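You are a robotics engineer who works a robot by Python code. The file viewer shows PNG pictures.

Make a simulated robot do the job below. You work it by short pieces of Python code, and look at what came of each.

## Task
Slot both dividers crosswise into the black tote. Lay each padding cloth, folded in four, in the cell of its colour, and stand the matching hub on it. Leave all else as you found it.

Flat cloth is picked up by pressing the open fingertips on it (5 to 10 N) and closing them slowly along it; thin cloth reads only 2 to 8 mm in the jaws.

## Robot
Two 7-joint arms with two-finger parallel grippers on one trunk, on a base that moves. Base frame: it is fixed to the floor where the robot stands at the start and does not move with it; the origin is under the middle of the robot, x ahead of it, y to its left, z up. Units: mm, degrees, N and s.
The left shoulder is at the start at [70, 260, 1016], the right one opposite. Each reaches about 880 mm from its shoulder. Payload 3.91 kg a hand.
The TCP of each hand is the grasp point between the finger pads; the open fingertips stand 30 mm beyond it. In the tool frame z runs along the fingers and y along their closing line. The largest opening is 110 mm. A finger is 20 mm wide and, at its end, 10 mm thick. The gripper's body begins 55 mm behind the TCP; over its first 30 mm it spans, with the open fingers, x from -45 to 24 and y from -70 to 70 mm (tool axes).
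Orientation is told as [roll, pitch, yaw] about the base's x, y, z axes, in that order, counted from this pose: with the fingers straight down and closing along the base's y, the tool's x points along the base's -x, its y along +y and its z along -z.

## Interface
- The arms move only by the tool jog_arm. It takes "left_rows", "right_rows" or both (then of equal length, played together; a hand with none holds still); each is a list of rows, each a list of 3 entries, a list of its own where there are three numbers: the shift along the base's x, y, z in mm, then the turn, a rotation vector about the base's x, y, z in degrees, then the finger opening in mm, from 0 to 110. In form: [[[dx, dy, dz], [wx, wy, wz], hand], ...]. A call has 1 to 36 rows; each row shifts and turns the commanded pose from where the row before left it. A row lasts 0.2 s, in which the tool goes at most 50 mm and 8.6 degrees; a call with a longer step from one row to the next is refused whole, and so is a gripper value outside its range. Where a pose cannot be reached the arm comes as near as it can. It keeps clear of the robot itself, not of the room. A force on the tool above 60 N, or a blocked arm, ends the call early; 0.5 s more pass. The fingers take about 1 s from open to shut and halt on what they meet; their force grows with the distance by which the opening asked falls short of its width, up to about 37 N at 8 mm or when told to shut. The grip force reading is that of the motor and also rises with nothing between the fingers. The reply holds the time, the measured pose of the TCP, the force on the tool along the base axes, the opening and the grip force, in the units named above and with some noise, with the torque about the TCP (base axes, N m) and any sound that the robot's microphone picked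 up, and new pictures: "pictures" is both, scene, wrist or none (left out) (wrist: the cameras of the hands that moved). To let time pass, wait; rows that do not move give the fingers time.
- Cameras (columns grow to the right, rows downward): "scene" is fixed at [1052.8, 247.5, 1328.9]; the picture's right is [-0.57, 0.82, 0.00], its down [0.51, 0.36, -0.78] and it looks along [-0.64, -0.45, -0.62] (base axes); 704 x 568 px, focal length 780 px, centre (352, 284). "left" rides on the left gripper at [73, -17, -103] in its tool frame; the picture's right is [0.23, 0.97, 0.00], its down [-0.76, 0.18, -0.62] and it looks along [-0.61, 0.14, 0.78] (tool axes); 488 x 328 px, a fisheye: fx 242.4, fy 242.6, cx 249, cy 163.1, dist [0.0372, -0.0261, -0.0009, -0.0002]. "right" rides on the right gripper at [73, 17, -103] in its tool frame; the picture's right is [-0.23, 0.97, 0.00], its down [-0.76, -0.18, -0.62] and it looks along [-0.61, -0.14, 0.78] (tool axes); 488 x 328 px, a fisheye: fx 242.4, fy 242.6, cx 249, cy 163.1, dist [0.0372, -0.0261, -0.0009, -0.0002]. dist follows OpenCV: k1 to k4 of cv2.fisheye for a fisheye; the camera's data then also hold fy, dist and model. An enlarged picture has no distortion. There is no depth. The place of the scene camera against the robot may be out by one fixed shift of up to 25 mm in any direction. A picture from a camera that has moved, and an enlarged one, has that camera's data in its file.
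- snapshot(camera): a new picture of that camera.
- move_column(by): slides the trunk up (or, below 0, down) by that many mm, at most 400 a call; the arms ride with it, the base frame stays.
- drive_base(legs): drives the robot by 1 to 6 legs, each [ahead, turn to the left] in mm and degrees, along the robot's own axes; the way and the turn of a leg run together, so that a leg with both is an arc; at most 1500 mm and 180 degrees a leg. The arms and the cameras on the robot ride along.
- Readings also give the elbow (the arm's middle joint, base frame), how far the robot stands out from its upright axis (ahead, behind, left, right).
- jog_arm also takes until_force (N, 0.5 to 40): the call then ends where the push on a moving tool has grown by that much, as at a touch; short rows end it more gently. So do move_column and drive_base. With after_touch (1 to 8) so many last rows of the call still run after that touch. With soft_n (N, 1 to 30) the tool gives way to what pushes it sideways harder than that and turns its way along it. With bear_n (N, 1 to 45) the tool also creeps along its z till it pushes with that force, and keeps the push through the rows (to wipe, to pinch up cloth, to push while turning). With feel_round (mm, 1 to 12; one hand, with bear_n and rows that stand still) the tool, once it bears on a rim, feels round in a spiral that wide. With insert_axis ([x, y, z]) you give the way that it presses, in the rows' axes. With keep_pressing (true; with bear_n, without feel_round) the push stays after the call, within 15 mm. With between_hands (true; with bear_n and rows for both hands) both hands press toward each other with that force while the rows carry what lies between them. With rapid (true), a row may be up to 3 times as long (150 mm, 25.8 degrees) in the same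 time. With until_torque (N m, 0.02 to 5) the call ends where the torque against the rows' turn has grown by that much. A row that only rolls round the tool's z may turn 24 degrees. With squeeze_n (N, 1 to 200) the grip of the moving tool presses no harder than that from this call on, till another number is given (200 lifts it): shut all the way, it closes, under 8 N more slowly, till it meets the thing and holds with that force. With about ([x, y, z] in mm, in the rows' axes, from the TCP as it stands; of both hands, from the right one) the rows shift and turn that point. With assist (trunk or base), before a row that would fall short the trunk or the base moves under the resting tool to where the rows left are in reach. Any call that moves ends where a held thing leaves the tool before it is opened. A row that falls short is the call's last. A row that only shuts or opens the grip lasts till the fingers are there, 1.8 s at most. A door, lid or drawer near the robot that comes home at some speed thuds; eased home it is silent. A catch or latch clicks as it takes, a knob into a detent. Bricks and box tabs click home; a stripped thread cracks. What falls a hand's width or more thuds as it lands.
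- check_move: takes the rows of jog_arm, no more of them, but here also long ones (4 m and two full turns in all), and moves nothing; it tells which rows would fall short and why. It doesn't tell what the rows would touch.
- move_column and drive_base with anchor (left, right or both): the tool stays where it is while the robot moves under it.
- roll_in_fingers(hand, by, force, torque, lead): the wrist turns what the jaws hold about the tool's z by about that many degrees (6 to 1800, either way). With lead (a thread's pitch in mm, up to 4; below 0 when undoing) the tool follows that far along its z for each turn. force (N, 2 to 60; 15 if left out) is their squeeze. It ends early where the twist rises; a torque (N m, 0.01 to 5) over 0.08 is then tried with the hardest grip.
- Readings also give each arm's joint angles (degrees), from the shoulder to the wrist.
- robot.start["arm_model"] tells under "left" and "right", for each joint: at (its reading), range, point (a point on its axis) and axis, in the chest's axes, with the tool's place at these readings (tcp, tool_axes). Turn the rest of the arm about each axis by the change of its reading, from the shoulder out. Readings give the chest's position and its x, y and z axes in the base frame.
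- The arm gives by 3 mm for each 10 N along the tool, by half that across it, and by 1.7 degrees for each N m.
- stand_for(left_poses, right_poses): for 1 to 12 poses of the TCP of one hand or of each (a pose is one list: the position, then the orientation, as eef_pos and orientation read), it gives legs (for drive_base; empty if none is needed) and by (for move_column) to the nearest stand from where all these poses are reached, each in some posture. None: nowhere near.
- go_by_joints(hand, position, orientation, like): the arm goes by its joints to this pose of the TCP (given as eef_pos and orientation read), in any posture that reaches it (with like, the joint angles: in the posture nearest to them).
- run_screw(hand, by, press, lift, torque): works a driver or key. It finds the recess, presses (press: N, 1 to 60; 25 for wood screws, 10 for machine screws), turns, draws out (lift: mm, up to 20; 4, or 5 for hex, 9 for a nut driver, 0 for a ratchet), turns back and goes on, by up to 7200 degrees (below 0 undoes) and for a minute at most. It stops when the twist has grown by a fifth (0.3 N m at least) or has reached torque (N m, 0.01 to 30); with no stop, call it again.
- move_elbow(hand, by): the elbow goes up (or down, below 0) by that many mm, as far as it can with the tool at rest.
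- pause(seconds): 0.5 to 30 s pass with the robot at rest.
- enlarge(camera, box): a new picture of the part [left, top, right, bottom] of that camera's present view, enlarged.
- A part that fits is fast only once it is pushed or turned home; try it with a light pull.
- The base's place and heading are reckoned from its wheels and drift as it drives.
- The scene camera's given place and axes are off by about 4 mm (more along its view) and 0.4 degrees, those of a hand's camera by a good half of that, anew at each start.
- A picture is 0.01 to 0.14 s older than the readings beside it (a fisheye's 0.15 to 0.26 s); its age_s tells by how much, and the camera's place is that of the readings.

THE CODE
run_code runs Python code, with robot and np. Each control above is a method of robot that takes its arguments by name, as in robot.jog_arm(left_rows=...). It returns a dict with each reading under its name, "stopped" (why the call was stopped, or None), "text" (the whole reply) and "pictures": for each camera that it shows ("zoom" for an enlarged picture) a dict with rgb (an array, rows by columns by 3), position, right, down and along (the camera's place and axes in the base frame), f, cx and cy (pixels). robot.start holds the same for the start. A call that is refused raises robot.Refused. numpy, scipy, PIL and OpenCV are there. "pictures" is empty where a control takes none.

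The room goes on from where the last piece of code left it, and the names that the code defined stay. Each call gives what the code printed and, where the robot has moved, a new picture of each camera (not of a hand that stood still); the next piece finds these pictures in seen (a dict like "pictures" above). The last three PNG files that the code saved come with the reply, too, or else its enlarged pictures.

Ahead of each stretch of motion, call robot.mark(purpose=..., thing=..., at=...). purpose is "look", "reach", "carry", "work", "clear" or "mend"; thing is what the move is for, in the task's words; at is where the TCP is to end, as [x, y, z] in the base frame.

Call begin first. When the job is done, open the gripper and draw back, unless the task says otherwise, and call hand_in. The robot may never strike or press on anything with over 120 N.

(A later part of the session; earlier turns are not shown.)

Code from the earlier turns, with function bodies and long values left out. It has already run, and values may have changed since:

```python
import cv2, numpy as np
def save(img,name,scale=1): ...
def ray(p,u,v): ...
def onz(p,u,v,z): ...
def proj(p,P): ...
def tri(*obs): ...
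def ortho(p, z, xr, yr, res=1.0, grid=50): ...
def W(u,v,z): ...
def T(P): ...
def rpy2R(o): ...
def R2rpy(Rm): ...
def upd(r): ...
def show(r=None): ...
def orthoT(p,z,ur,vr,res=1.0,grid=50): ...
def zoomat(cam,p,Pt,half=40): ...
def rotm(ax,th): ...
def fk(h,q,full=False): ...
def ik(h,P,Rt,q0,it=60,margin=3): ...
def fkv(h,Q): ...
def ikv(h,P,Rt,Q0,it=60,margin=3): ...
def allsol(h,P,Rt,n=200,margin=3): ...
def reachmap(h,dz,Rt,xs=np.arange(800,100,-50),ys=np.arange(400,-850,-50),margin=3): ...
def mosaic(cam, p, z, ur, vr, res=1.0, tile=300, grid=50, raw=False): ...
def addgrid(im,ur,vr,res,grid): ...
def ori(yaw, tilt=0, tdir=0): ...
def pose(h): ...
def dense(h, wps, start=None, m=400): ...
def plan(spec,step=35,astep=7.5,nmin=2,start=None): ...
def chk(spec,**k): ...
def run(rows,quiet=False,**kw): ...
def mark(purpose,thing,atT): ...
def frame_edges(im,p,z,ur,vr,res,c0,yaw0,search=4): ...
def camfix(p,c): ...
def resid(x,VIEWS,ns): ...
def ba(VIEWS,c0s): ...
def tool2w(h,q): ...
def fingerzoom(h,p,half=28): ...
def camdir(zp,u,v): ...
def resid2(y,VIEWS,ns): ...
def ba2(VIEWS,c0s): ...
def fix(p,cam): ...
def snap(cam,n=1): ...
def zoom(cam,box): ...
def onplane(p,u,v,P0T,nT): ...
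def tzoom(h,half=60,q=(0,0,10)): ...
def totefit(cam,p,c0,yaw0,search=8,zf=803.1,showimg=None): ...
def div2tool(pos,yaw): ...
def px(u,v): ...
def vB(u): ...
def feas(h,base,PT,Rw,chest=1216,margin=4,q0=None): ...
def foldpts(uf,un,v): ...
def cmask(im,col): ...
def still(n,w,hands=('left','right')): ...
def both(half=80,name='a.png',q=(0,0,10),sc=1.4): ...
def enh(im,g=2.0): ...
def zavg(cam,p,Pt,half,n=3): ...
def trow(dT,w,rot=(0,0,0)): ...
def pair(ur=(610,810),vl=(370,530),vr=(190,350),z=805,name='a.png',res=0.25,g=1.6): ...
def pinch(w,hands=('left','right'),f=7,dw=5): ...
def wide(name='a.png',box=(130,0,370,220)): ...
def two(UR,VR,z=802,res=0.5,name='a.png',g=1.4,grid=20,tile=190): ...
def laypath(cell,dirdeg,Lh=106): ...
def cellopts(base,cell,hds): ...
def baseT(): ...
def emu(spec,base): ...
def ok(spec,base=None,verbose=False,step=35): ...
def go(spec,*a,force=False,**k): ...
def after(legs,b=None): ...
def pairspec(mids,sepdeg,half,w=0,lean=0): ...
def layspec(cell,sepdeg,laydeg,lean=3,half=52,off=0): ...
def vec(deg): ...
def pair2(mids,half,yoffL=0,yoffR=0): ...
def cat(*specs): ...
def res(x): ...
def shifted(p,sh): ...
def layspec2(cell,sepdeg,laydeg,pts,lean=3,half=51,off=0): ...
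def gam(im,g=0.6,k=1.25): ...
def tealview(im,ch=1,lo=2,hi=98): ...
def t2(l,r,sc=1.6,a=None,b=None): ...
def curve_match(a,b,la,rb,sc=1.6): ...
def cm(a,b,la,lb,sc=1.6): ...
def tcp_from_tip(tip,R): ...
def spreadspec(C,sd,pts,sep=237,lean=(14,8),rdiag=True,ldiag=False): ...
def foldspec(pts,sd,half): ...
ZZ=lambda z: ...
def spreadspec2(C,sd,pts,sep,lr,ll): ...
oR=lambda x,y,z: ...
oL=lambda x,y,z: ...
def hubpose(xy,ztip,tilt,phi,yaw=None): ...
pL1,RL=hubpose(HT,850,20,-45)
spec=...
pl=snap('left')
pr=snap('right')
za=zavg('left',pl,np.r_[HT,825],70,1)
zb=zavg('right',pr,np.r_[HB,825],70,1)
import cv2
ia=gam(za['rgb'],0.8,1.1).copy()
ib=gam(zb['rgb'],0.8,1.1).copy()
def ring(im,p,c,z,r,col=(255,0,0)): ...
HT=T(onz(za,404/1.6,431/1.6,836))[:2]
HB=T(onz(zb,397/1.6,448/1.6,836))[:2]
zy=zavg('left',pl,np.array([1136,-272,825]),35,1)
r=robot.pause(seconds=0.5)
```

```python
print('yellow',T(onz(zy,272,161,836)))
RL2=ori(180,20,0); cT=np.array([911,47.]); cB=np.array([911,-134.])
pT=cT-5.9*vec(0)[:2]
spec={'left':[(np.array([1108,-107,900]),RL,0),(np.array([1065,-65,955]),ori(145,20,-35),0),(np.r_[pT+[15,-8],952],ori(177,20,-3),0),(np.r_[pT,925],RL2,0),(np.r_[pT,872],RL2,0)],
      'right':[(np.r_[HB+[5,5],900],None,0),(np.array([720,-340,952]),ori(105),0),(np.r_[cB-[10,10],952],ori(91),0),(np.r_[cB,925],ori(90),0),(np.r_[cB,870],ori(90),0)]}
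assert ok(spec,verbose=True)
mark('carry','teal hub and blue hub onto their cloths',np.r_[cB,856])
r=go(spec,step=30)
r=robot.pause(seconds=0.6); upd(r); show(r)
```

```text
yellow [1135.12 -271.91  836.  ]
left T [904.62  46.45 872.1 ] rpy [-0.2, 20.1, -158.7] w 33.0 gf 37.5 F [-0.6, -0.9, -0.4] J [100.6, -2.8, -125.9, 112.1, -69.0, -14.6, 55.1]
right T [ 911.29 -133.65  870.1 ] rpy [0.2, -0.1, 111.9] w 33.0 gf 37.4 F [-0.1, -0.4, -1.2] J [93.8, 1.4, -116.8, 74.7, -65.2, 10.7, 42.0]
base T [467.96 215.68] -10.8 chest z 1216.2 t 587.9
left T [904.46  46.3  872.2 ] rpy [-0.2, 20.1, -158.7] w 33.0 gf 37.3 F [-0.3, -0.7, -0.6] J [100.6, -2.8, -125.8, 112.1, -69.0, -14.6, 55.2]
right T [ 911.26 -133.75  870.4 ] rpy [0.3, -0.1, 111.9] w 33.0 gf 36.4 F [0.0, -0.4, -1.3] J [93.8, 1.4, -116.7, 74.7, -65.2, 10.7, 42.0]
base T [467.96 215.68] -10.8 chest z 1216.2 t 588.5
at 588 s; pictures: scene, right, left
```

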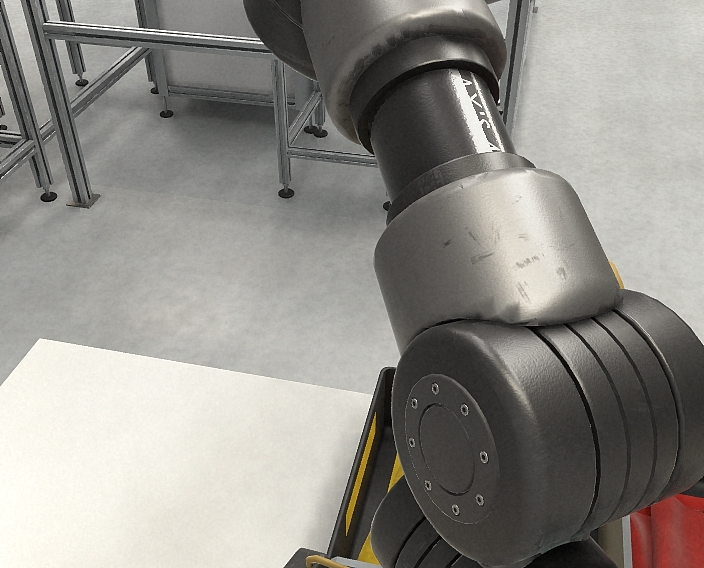

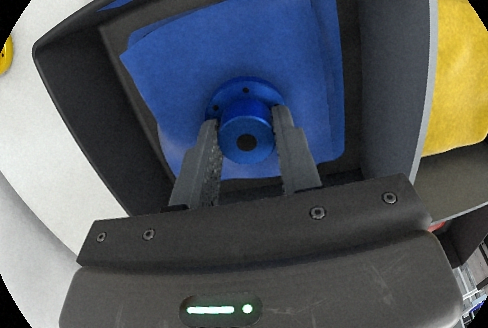

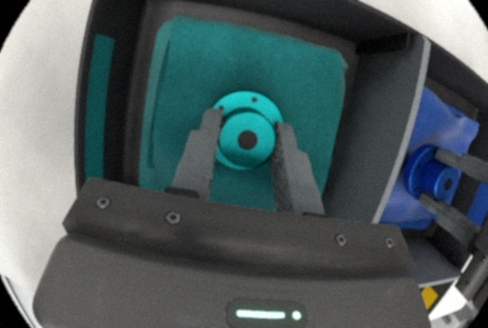

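```python
mark('carry','teal hub and blue hub onto their cloths',np.r_[cB,855])
r=go({'left':[(np.r_[pT,853],RL2,0)],'right':[(np.r_[cB,851.2],ori(90),0)]},step=2.5,until_force=3)
print(r['stopped'])
r=robot.pause(seconds=0.5); upd(r); show(r)
```

```text
STOPPED: stopped in row 8 (right hand): the force on the tool changed by as much as was asked; the commanded pose now lies on the row's line, as far along as the tool got
left T [905.68  47.21 856.  ] rpy [0.2, 20.2, -158.1] w 33.0 gf 36.9 F [-0.1, -0.7, -0.2] J [98.5, -2.9, -126.9, 110.7, -68.4, -16.6, 55.0]
right T [ 911.18 -133.93  854.6 ] rpy [0.0, 0.0, 111.4] w 33.0 gf 37.2 F [-0.1, -0.6, -0.7] J [92.1, 1.2, -117.2, 73.6, -64.3, 9.4, 41.9]
base T [467.96 215.68] -10.8 chest z 1216.2 t 590.6
stopped in row 8 (right hand): the force on the tool changed by as much as was asked; the commanded pose now lies on the row's line, as far along as the tool got
left T [904.96  46.75 855.7 ] rpy [0.2, 20.3, -158.0] w 33.0 gf 37.2 F [0.1, -0.9, 0.5] J [98.4, -3.0, -126.9, 110.6, -68.5, -16.6, 55.1]
right T [ 911.18 -133.93  854.6 ] rpy [0.0, 0.0, 111.4] w 33.0 gf 37.1 F [-0.1, -0.6, -0.4] J [92.0, 1.2, -117.2, 73.6, -64.3, 9.4, 41.9]
base T [467.96 215.68] -10.8 chest z 1216.2 t 591.2
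at 591 s; pictures: scene, right, left
```

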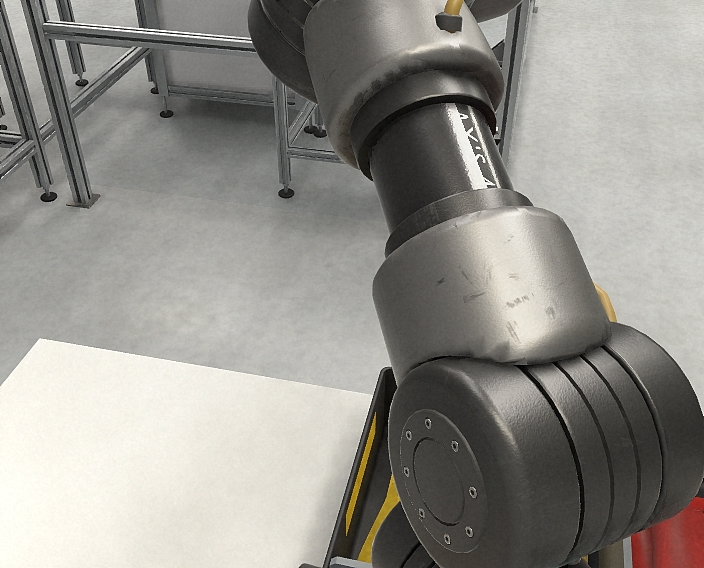

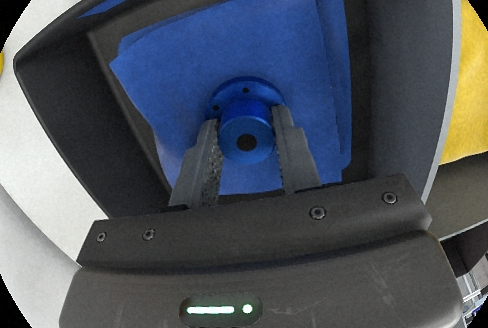

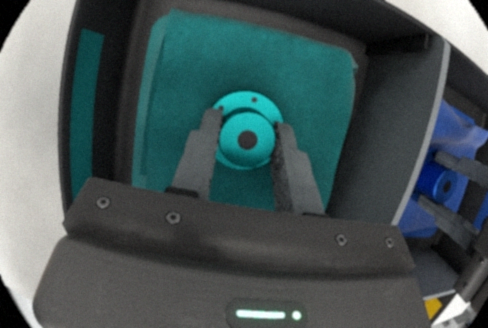

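```python
mark('clear','teal hub and blue hub',np.r_[cB,965])
r=run(still(0,[52,52]),quiet=True)
go({'left':[(np.r_[pT,900],RL2,52),(np.r_[pT+[-10,10],965],ori(185,15,0),52)],'right':[(np.r_[cB,900],None,52),(np.r_[cB+[-8,-8],965],ori(95),52)]},step=30)
robot.pause(seconds=0.6)
two((800,1020),(-245,160),z=808,res=0.6,g=1.1)
LEG=[[0,107.4],[-235,0],[0,-60]]; tg=after(LEG); print(tg)
HY=np.array([1135.3,-272.]); HR=np.array([1135,-505.]); cY=np.array([721,-136.]); cR=np.array([730,52.])
for tl in (0,10,15,20):
    print(tl,[(ph,bool(feas('right',tg,[hubpose(H,z,tl,ph)[0] for z in (818,915)],ori(ph+180,tl,ph)).all())) for H,phs in ((HY,(0,)),(HR,(-25,0)),(cY,(0,90)),(cR,(0,90))) for ph in phs])
```

```text
left T [895.38  57.32 965.1 ] rpy [1.2, 14.7, -153.6] w 52.0 gf 0.0 F [-0.2, -1.0, 0.8] J [111.5, 3.9, -116.6, 120.3, -70.3, -1.7, 59.7]
right T [ 902.63 -140.87  964.8 ] rpy [-0.3, 0.0, 116.3] w 52.0 gf 0.0 F [0.0, -0.4, 0.2] J [103.2, 5.2, -111.5, 82.5, -71.4, 15.5, 40.2]
base T [467.96 215.68] -10.8 chest z 1216.2 t 594.0
[407.14 -11.31  15.  ]
0 [(0, True), (-25, False), (0, False), (0, False), (90, False), (0, True), (90, True)]
10 [(0, True), (-25, True), (0, True), (0, False), (90, False), (0, True), (90, True)]
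15 [(0, True), (-25, True), (0, True), (0, False), (90, False), (0, True), (90, True)]
20 [(0, True), (-25, True), (0, True), (0, False), (90, False), (0, False), (90, True)]
at 595 s; pictures: scene, right, left, a.png
```

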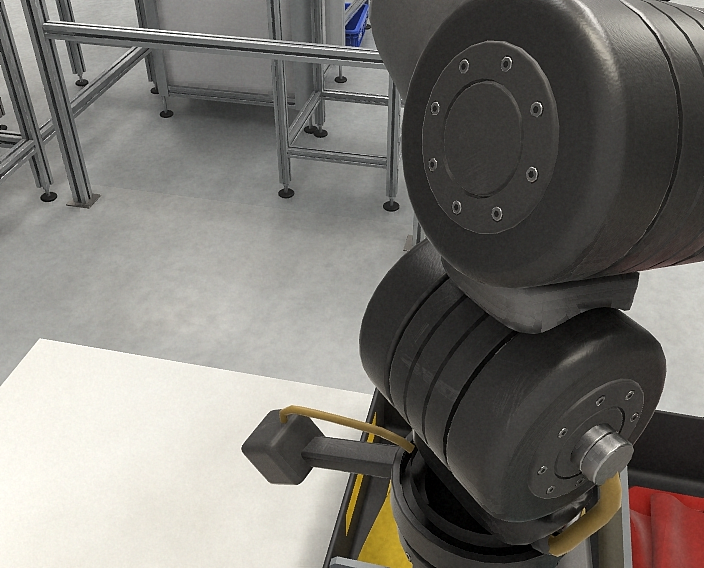

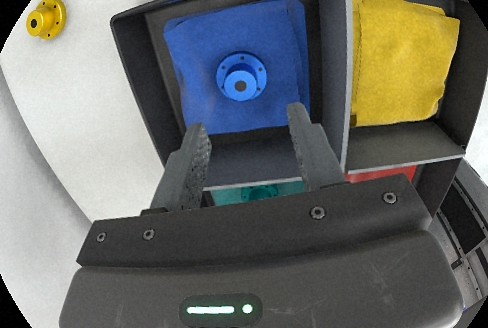

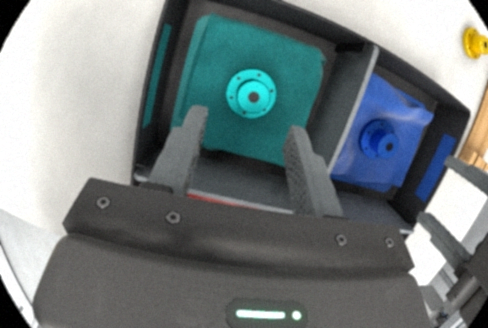

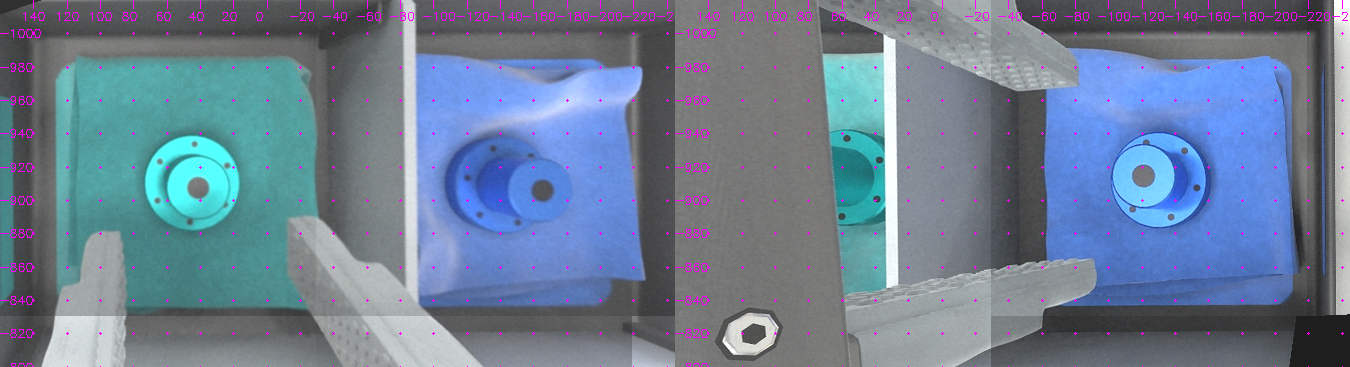

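```python
def okpose(b,H,tl,phs,zs=(818,918)):
    P=[];Rs=[]
    for ph in phs:
        for z in zs: p,R_=hubpose(H,z,tl,ph); P.append(p);Rs.append(R_)
    o=feas('right',b,P,np.array(Rs),margin=5).reshape(len(phs),-1).all(1)
    return [ph for ph,k in zip(phs,o) if k]
import time; t0=time.time()
for b_ in ((380,0,15),(360,0,15),(380,-40,10),(370,-60,10),(400,40,10),(380,20,5),(360,-40,20),(400,-60,0)):
    print(b_,'Y',[(tl,okpose(b_,HY,tl,(-20,0)),okpose(b_,cY,tl,(-90,0,90,180))) for tl in (0,15)],'R',[(tl,okpose(b_,HR,tl,(-25,0)),okpose(b_,cR,tl,(0,90))) for tl in (20,)],round(time.time()-t0))
```

```text
(380, 0, 15) Y [(0, [-20, 0], []), (15, [-20, 0], [])] R [(20, [-25, 0], [0, 90])] 1
(360, 0, 15) Y [(0, [], []), (15, [-20, 0], [180])] R [(20, [-25, 0], [0, 90])] 2
(380, -40, 10) Y [(0, [], []), (15, [-20, 0], [-90, 180])] R [(20, [-25, 0], [90])] 4
(370, -60, 10) Y [(0, [], []), (15, [-20, 0], [-90, 180])] R [(20, [-25, 0], [90])] 5
(400, 40, 10) Y [(0, [-20, 0], []), (15, [-20, 0], [])] R [(20, [-25, 0], [])] 6
(380, 20, 5) Y [(0, [], []), (15, [-20, 0], [180])] R [(20, [-25, 0], [90])] 7
(360, -40, 20) Y [(0, [-20, 0], []), (15, [-20, 0], [])] R [(20, [-25, 0], [0, 90])] 8
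(400, -60, 0) Y [(0, [], [-90, 0, 90, 180]), (15, [-20, 0], [-90, 180])] R [(20, [-25, 0], [90])] 9
at 595 s; pictures: none, as the robot has not moved
```

```python
b0=baseT(); tg=np.array([395,-55,2.])
ang=np.degrees(np.arctan2(b0[1]-tg[1],b0[0]-tg[0])); dist=np.hypot(*(b0[:2]-tg[:2]))
LEG=[[0,float(ang-b0[2])],[-float(dist),0],[0,float(tg[2]-ang)]]; print(LEG,after(LEG))
def hp(H,z,tl,ph,w): p,R_=hubpose(H,z,tl,ph); return (p,R_,w)
park={'right':[hp((900,-270),945,15,-10,52)],'left':[(np.array([780,300,990.]),ori(200,5,0),52)]}
def yel(HY,cY):
    A=[hp(HY-[40,0],900,15,-10,52),hp(HY,850,15,-10,52),hp(HY,819,15,-10,48)]
    B=[hp(HY-[5,0],870,15,-10,0),hp(HY-[70,-15],922,15,-20,0),hp(cY+[25,-10],922,15,-85,0),hp(cY,895,15,-90,0),hp(cY,826,15,-90,0)]
    return A,B
def red(HR,cR):
    A=[hp(cY,880,15,-90,52),hp(cY+[30,-30],925,15,-80,52),hp(HR-[60,-30],915,20,-20,52),hp(HR,850,20,-20,52),hp(HR,819,20,-20,48)]
    B=[hp(HR-[5,0],870,20,-20,0),hp(HR-[60,-40],922,20,-10,0),hp(np.array([860,-130]),925,20,45,0),hp(cR+[15,-15],922,20,85,0),hp(cR,895,20,90,0),hp(cR,826,20,90,0)]
    return A,B
A,B=yel(HY,cY); A2,B2=red(HR,cR)
for nm,seq in (('park',[]),('yellow',A+B),('red',A2[2:]+B2)):
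    sp={'right':park['right']+seq,'left':park['left']*(1+len(seq))}
    print(nm,ok(sp,base=tg,verbose=True,step=50))
```

```text
[[0, 107.3150771447859], [-280.33892814963434, 0], [0, -72.9150771447859]] [395. -55.   2.]
park True
yellow True
red True
at 595 s; pictures: scene
```

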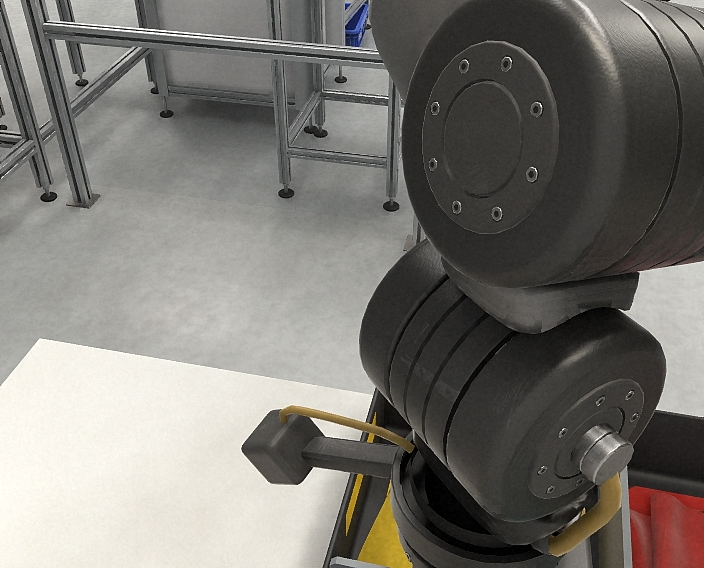

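```python
mark('reach','yellow hub',np.r_[HY,847])
go(emu(park,tg),quiet=True)
r=robot.drive_base(legs=LEG); upd(r); show(r); print(r['stopped'],T(np.array(r['right_elbow'])))
robot.pause(seconds=0.7)
pr=snap('right'); ps=snap('scene')
```

```text
left T [790.23 292.11 990.  ] rpy [1.7, 4.8, -138.3] w 52.0 gf 0.1 F [0.3, -0.9, 0.5] J [120.9, 53.8, -124.2, 135.8, -70.4, 1.4, 5.9]
right T [ 903.68 -277.56  974.3 ] rpy [0.4, 14.9, -168.5] w 52.0 gf 0.0 F [0.1, -0.4, 0.1] J [111.8, 29.6, -119.3, 122.3, -68.1, -7.9, 11.3]
base T [400.16 -64.22] 23.4 chest z 1216.0 t 606.5
None [ 808.89 -475.14 1329.  ]
at 607 s; pictures: scene, right, left
```

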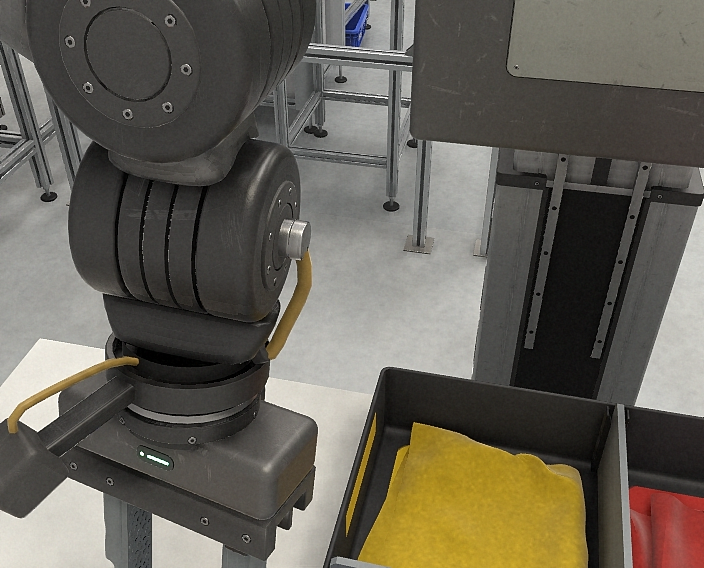

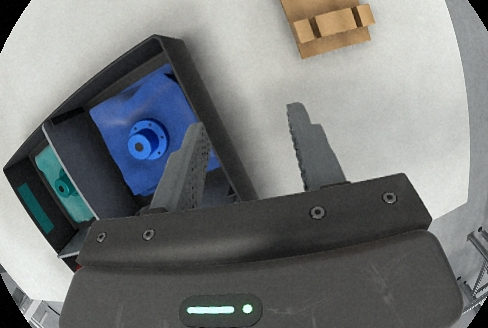

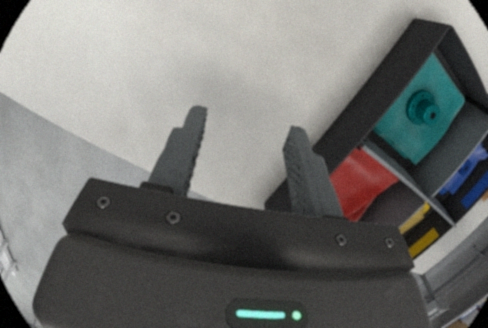

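```python
pl=snap('left')
def hubtop(cam,p,c,z,half=22,show_=None):
    zz=zavg(cam,p,np.r_[c,z],half,2); g=zz['rgb'].astype(float); m=(g.max(2)<0.5*np.percentile(g.max(2),60))&((g.max(2)-g.min(2))<28)
    n,lab,st,cen=cv2.connectedComponentsWithStats(m.astype(np.uint8))
    best=None
    for i in range(1,n):
        X=T(onz(zz,*cen[i],z)); ar=st[i,4]; rng=np.linalg.norm(W(*X)-zz['position']); exp=np.pi*(5.8*zz['f']/rng)**2
        if 0.35*exp<ar<1.6*exp and (best is None or np.linalg.norm(X[:2]-c)<np.linalg.norm(best[:2]-c)): best=X;bc=cen[i]
    im=gam(zz['rgb'],0.8,1.1).copy()
    if best is not None: cv2.circle(im,(int(bc[0]),int(bc[1])),3,(255,0,0),-1)
    return best,im
xb,i1=hubtop('right',pr,np.array([911,-134.]),844.5,30); xt,i2=hubtop('left',pl,np.array([911,47.]),844.5,25); print(xb,xt)
save(np.hstack([i1,i2]),'a.png')
```

```text
[ 915.14 -133.45  844.5 ] [974.02  54.77 844.5 ]
at 607 s; pictures: a.png
```

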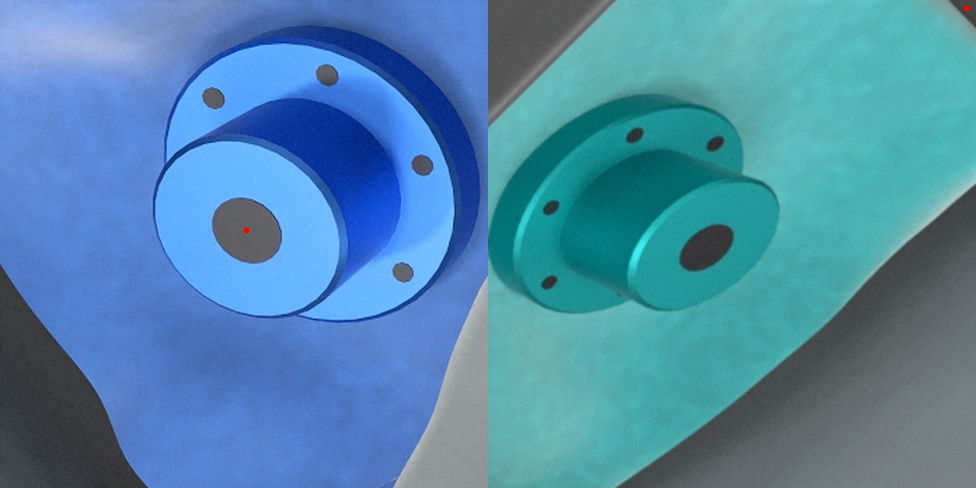

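```python
HY=np.array([1139.3,-271.5])
go({'right':[hp(HY-[45,0],905,15,-10,52),hp(HY,855,15,-10,52)]})
robot.pause(seconds=0.6)
pr=snap('right')
xy,i1=hubtop('right',pr,HY,836,50); print(xy); save(i1,'a.png')
```

```text
left T [789.89 291.81 990.2 ] rpy [1.6, 4.8, -138.3] w 52.0 gf 0.1 F [0.3, -0.8, 0.6] J [120.7, 53.8, -124.3, 135.8, -70.3, 1.3, 5.9]
right T [1135.54 -271.38  883.6 ] rpy [0.0, 14.9, -168.5] w 52.0 gf 0.1 F [0.0, -0.2, 0.1] J [93.3, 9.2, -127.9, 48.8, -53.8, 13.5, -30.1]
base T [400.16 -64.22] 23.5 chest z 1216.6 t 609.9
[1141.71 -269.01  836.  ]
at 611 s; pictures: scene, right, a.png
```

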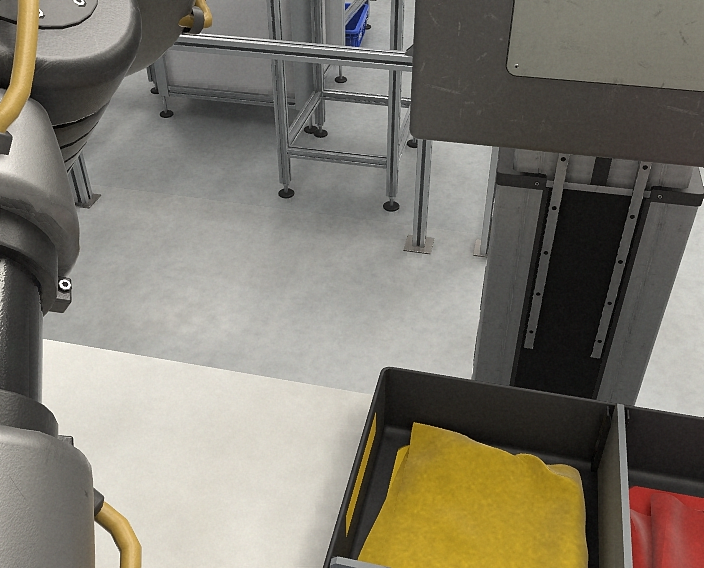

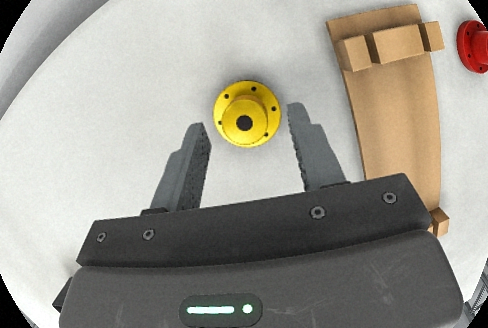

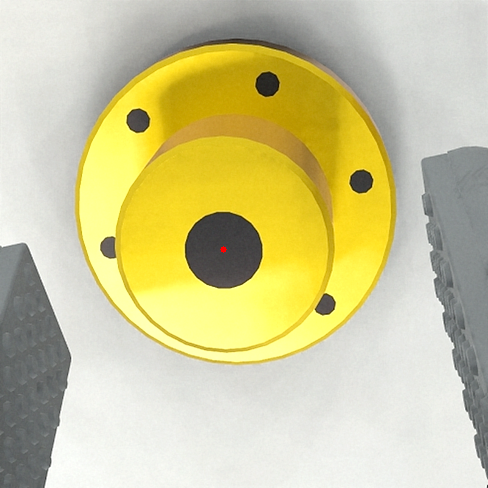

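```python
HY=xy[:2]
xr,i2=hubtop('right',pr,np.array([1140,-503.]),836,24); print('red',xr); save(i2,'b.png')
cY=np.array([722,-138.])
go({'right':[hp(HY,835,15,-10,50),hp(HY,818.5,15,-10,48)]},step=14,quiet=True)
r=run(still(0,[0,0,0],('right',)))
assert 30<r['right_width']<36
A,B=yel(HY,cY); B[-1]=hp(cY,843,15,-90,0)
mark('carry','yellow hub onto the yellow cloth',np.r_[cY,856])
go({'right':B},step=32)
robot.pause(seconds=0.5)
pr=snap('right')
im=mosaic('right',pr,810,(610,830),(-250,-30),0.4,220,raw=True); save(addgrid(gam(im,0.8,1.1),(610,830),(-250,-30),0.4,20),'a.png')
```

```text
red [1160.41 -492.95  836.  ]
left T [789.99 291.78 990.1 ] rpy [1.6, 4.8, -138.3] w 52.0 gf 0.0 F [0.5, -0.6, 0.6] J [121.0, 53.8, -124.2, 135.8, -70.4, 1.5, 5.9]
right T [1137.46 -268.16  847.3 ] rpy [0.0, 14.9, -168.1] w 33.0 gf 37.6 F [-0.1, -0.7, 0.1] J [88.4, 7.2, -126.7, 42.3, -53.0, 12.9, -33.5]
base T [400.16 -64.22] 23.5 chest z 1215.1 t 612.7
left T [789.97 292.   990.1 ] rpy [1.6, 4.8, -138.3] w 52.0 gf 0.1 F [0.4, -0.7, 0.8] J [120.8, 53.8, -124.2, 135.8, -70.3, 1.3, 5.9]
right T [ 721.49 -133.58  872.  ] rpy [-0.1, 15.2, 111.4] w 33.0 gf 37.3 F [0.0, 0.0, -1.0] J [99.6, -10.6, -121.7, 124.3, -68.1, 0.2, 132.3]
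base T [400.16 -64.22] 23.5 chest z 1216.2 t 616.7
at 617 s; pictures: scene, right, b.png, a.png
```

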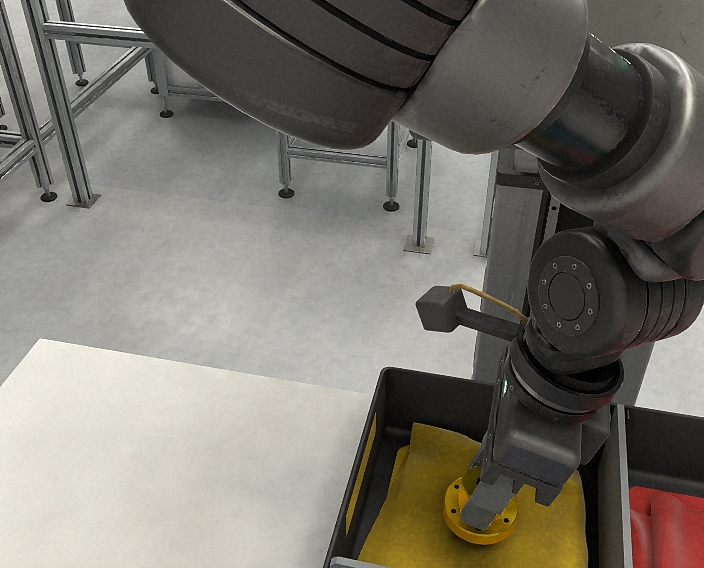

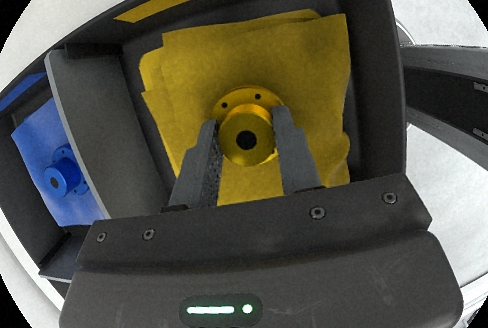

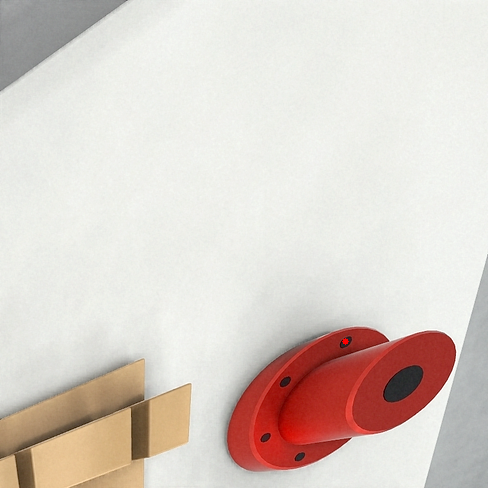

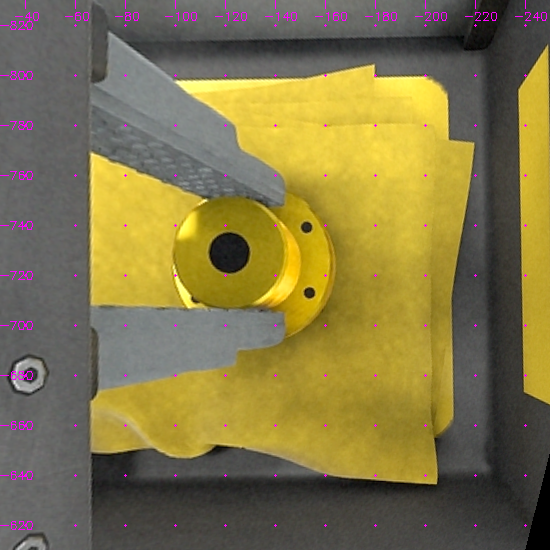

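```python
r=go({'right':[hp(cY,822.5,15,-90,0)]},step=2.5,until_force=3)
print(r['stopped'])
assert 852<pose('right')[0][2]<860
mark('clear','yellow hub',np.r_[cY,950])
r=run(still(0,[52,52],('right',)),quiet=True)
go({'right':[hp(cY,880,15,-90,52),hp(cY+[10,-5],925,15,-88,52)]},step=30,quiet=True)
robot.pause(seconds=0.5); pr=snap('right'); x_,i1=hubtop('right',pr,cY,844.5,45); print(x_)
HR=np.array([1146,-503.])
mark('reach','red hub',np.r_[HR,847])
go({'right':[hp(HR-[70,-35],912,20,-20,52),hp(HR,862,20,-20,52)]})
robot.pause(seconds=0.6); pr=snap('right'); xr,i2=hubtop('right',pr,HR,836,55); print(xr)
save(np.hstack([i1,i2]),'a.png')
```

```text
STOPPED: stopped in row 9 (right hand): the force on the tool changed by as much as was asked; the commanded pose now lies on the row's line, as far along as the tool got
left T [789.97 292.   990.  ] rpy [1.6, 4.8, -138.3] w 52.0 gf 0.0 F [0.8, -0.6, 0.9] J [120.8, 53.8, -124.2, 135.8, -70.3, 1.4, 5.9]
right T [ 722.68 -133.3   855.4 ] rpy [-0.1, 15.2, 111.5] w 33.0 gf 37.4 F [-0.1, 0.1, 0.0] J [97.3, -10.8, -123.4, 122.5, -68.0, -1.7, 131.0]
base T [400.25 -64.26] 23.5 chest z 1216.2 t 619.5
stopped in row 9 (right hand): the force on the tool changed by as much as was asked; the commanded pose now lies on the row's line, as far along as the tool got
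[ 722.47 -137.14  844.5 ]
left T [789.99 291.78 990.2 ] rpy [1.6, 4.8, -138.3] w 52.0 gf 0.1 F [-0.1, -0.6, 0.5] J [120.8, 53.7, -124.3, 135.8, -70.3, 1.3, 5.9]
right T [1141.17 -500.54  891.1 ] rpy [0.1, 20.3, -178.5] w 52.0 gf 0.0 F [0.2, -0.2, 0.2] J [92.1, 29.6, -124.6, 45.6, -51.0, 9.6, -42.9]
base T [400.16 -64.22] 23.5 chest z 1216.3 t 626.5
[1135.87 -517.19  836.  ]
at 627 s; pictures: scene, right, a.png
```

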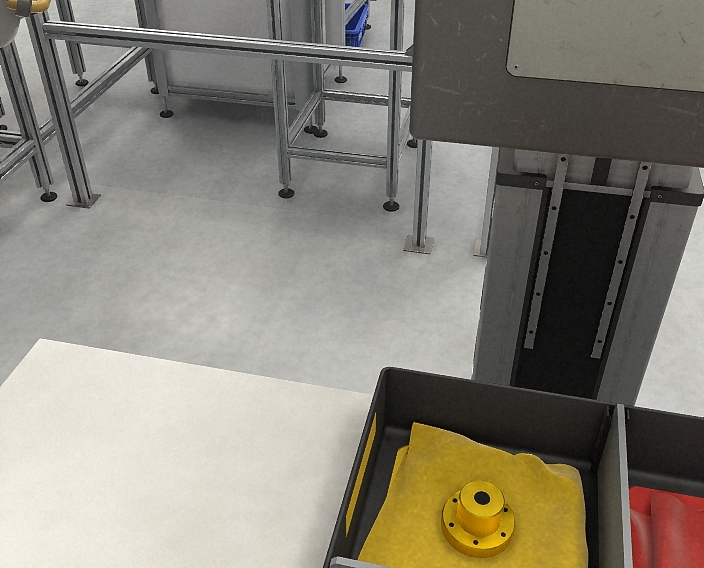

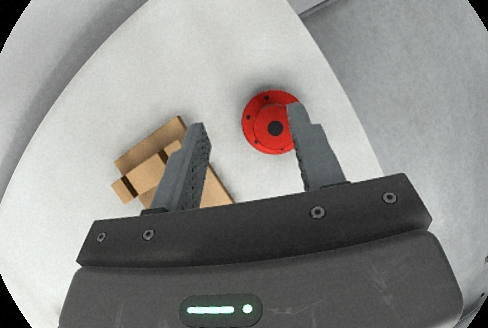

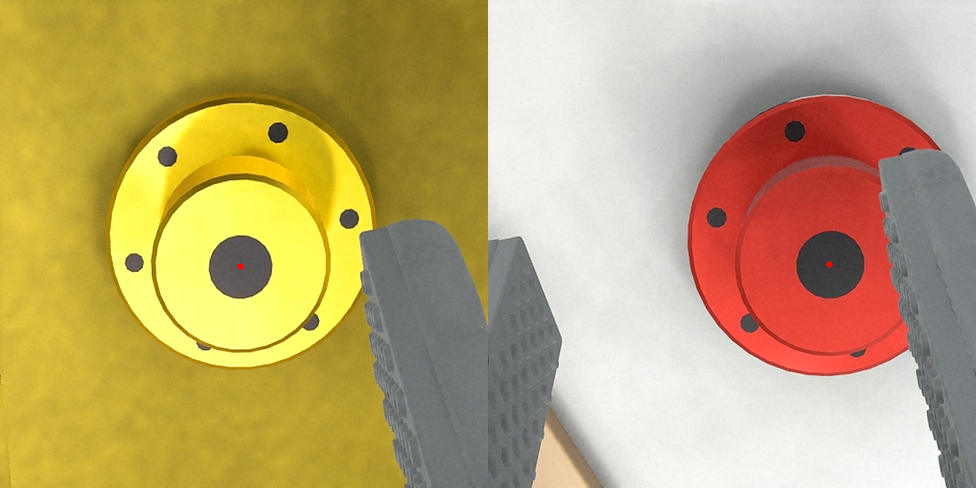

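```python
HR=xr[:2]; cR=np.array([733,53.])
A2,B2=red(HR,cR); B2[-1]=hp(cR,848,20,90,0)
assert ok({'right':[hp(HR,845,20,-20,50),hp(HR,819,20,-20,48)]+B2},verbose=True,step=50)
go({'right':[hp(HR,846,20,-20,50),hp(HR,819,20,-20,48)]},step=14,quiet=True)
r=run(still(0,[0,0,0],('right',)))
assert 30<r['right_width']<36
mark('carry','red hub onto the red cloth',np.r_[cR,856])
go({'right':B2},step=32)
robot.pause(seconds=0.5)
pr=snap('right')
im=mosaic('right',pr,810,(610,830),(-60,160),0.4,220,raw=True); save(addgrid(gam(im,0.8,1.1),(610,830),(-60,160),0.4,20),'a.png')
```

```text
left T [790.02 291.87 990.1 ] rpy [1.6, 4.8, -138.3] w 52.0 gf 0.0 F [0.6, -0.9, 0.8] J [120.8, 53.8, -124.3, 135.8, -70.3, 1.3, 5.9]
right T [1130.69 -514.25  846.6 ] rpy [-0.2, 20.1, -178.7] w 33.0 gf 36.8 F [0.2, -0.1, 0.7] J [87.3, 30.8, -124.1, 44.1, -46.8, 8.9, -43.8]
base T [400.16 -64.22] 23.5 chest z 1216.3 t 629.9
left T [790.13 292.15 990.  ] rpy [1.6, 4.8, -138.3] w 52.0 gf 0.0 F [0.6, -0.7, 0.5] J [120.7, 53.7, -124.3, 135.8, -70.3, 1.2, 5.9]
right T [733.49  46.66 875.9 ] rpy [0.1, 19.9, -68.4] w 33.0 gf 37.1 F [0.2, -0.2, -1.1] J [93.1, -8.7, -113.9, 113.3, -48.7, -16.7, -61.7]
base T [400.16 -64.22] 23.5 chest z 1216.8 t 635.5
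at 636 s; pictures: scene, right, a.png
```

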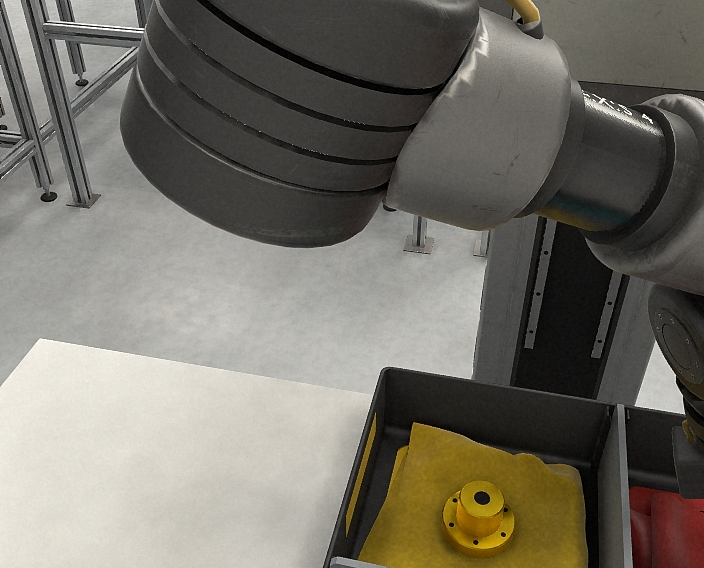

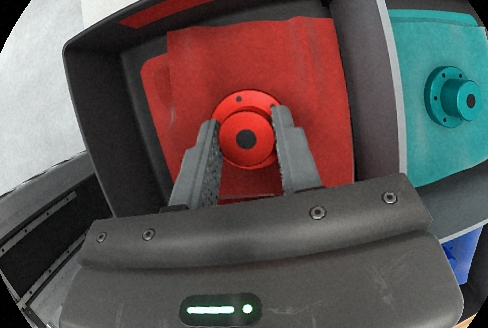

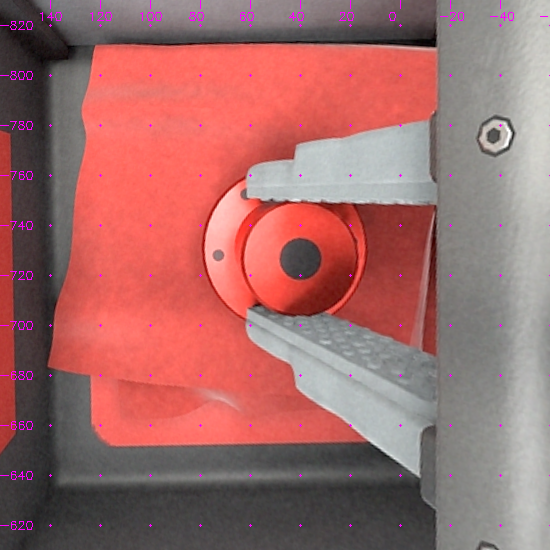

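```python
cR=np.array([734.5,53.])
r=go({'right':[hp(cR,823,20,90,0)]},step=2.5,until_force=3)
print(r['stopped'])
assert 851<pose('right')[0][2]<862
mark('clear','red hub',[790,-130,1060])
r=run(still(0,[54,54],('right',)),quiet=True)
spec={'right':[hp(cR,880,20,90,54),hp(cR+[5,-5],935,18,90,60),(np.array([790,-120,1050]),ori(265,5,90),80)]}
assert ok(spec,verbose=True)
go(spec,step=30)
robot.pause(seconds=1.0)
pr=snap('right');pl=snap('left')
im=mosaic('right',pr,810,(600,1030),(-255,175),0.45,215,raw=True); save(addgrid(gam(im,0.8,1.1),(600,1030),(-255,175),0.45,50),'a.png')
```

```text
STOPPED: stopped in row 10 (right hand): the force on the tool changed by as much as was asked; the commanded pose now lies on the row's line, as far along as the tool got
left T [790.1  292.06 989.9 ] rpy [1.6, 4.8, -138.3] w 52.0 gf 0.0 F [0.5, -0.7, 0.5] J [120.7, 53.7, -124.3, 135.7, -70.3, 1.2, 5.9]
right T [734.41  47.37 854.7 ] rpy [0.0, 19.9, -68.5] w 33.0 gf 37.2 F [0.2, -0.5, -0.2] J [90.3, -8.9, -115.7, 111.1, -47.6, -18.1, -64.2]
base T [400.16 -64.22] 23.5 chest z 1216.7 t 638.6
stopped in row 10 (right hand): the force on the tool changed by as much as was asked; the commanded pose now lies on the row's line, as far along as the tool got
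left T [790.12 291.83 989.9 ] rpy [1.6, 4.8, -138.3] w 52.0 gf 0.1 F [0.7, -0.2, 0.9] J [120.7, 53.8, -124.3, 135.7, -70.3, 1.2, 5.9]
right T [ 790.12 -121.06 1049.  ] rpy [-0.5, 5.3, -73.4] w 78.8 gf 0.0 F [0.4, -0.2, -0.1] J [118.2, 13.7, -104.1, 127.9, -62.5, 14.9, -57.6]
base T [400.16 -64.22] 23.5 chest z 1217.2 t 642.3
at 643 s; pictures: scene, right, a.png
```

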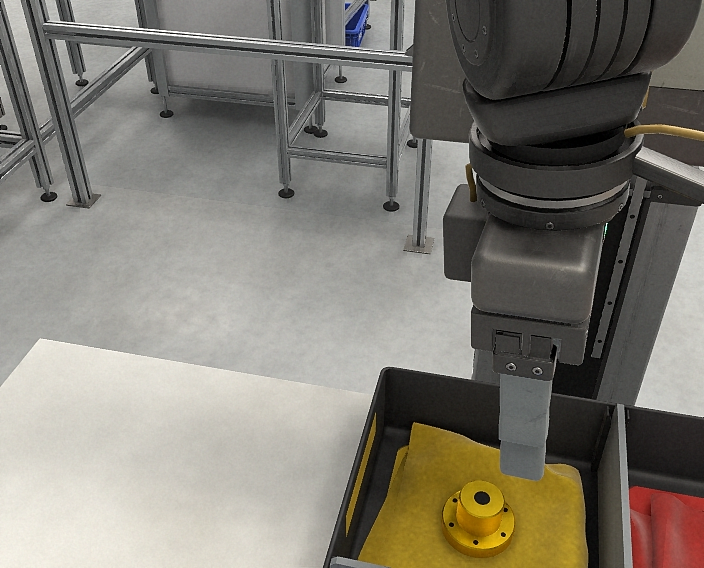

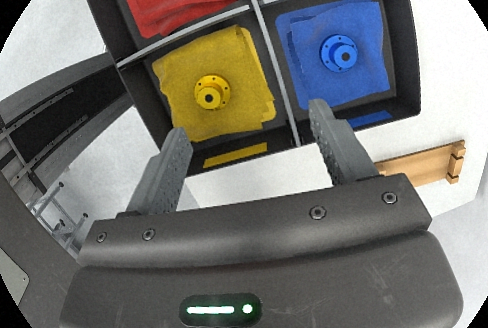

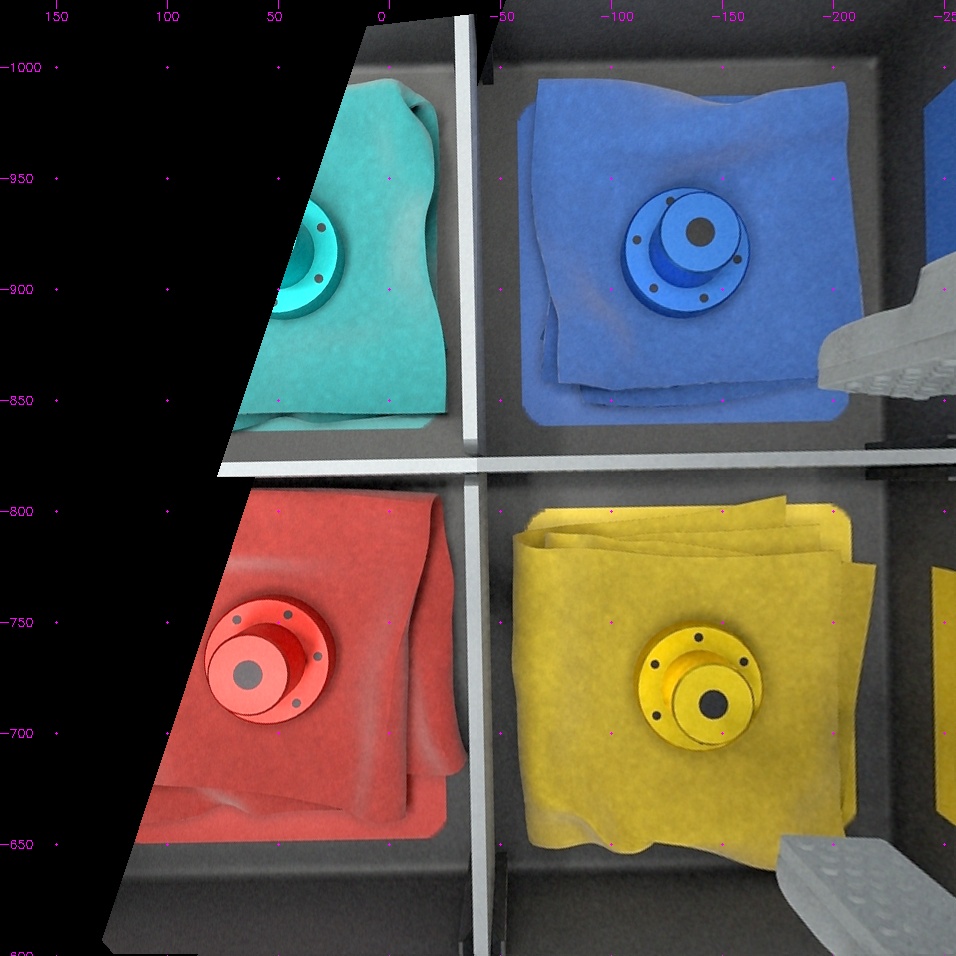

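```python
robot.pause(seconds=2)
pl=snap('left')
za=zoom('left',(300,10,488,260)); zb=zoom('right',(100,0,440,190))
save(np.hstack([gam(za['rgb'],0.8,1.1),gam(zb['rgb'],0.8,1.1)]),'a.png',1.6)
```

```text
at 645 s; pictures: scene, a.png
```

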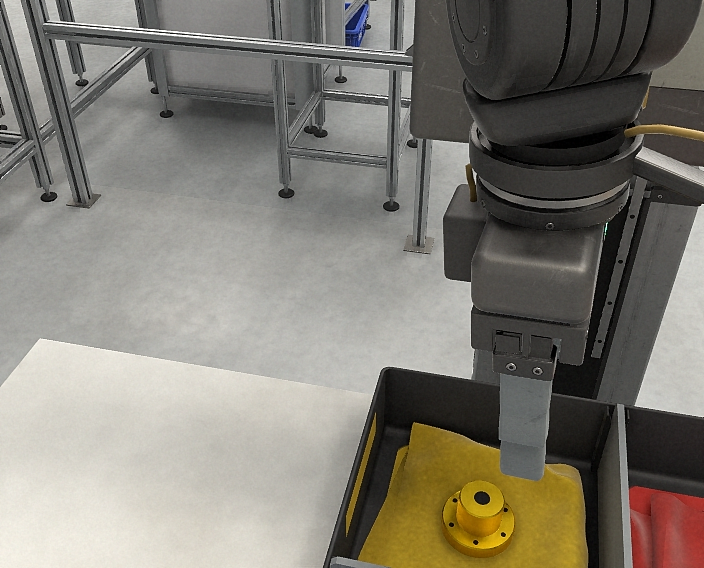

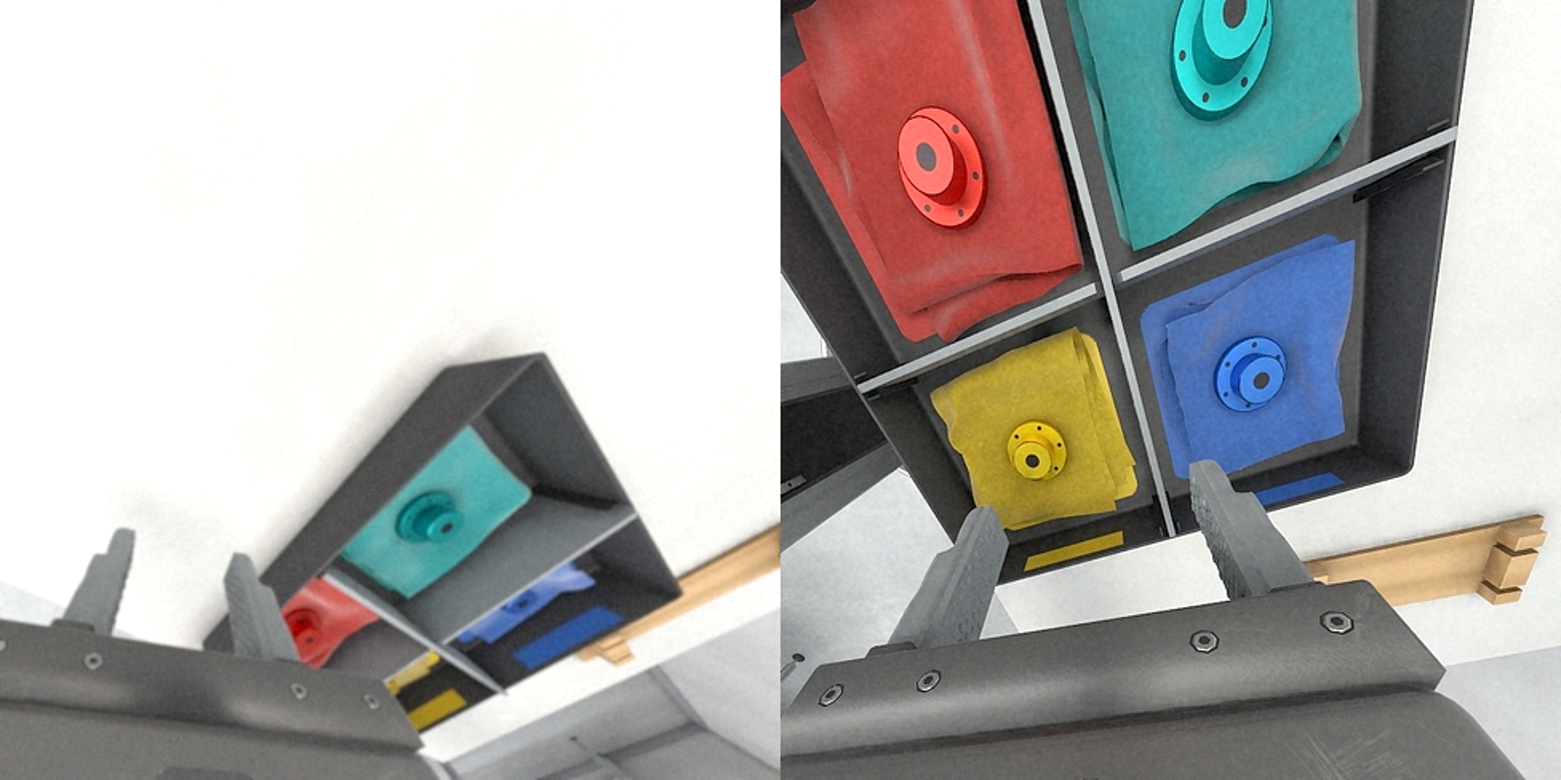

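Request:
hand_in()

```text
Handed in.
```

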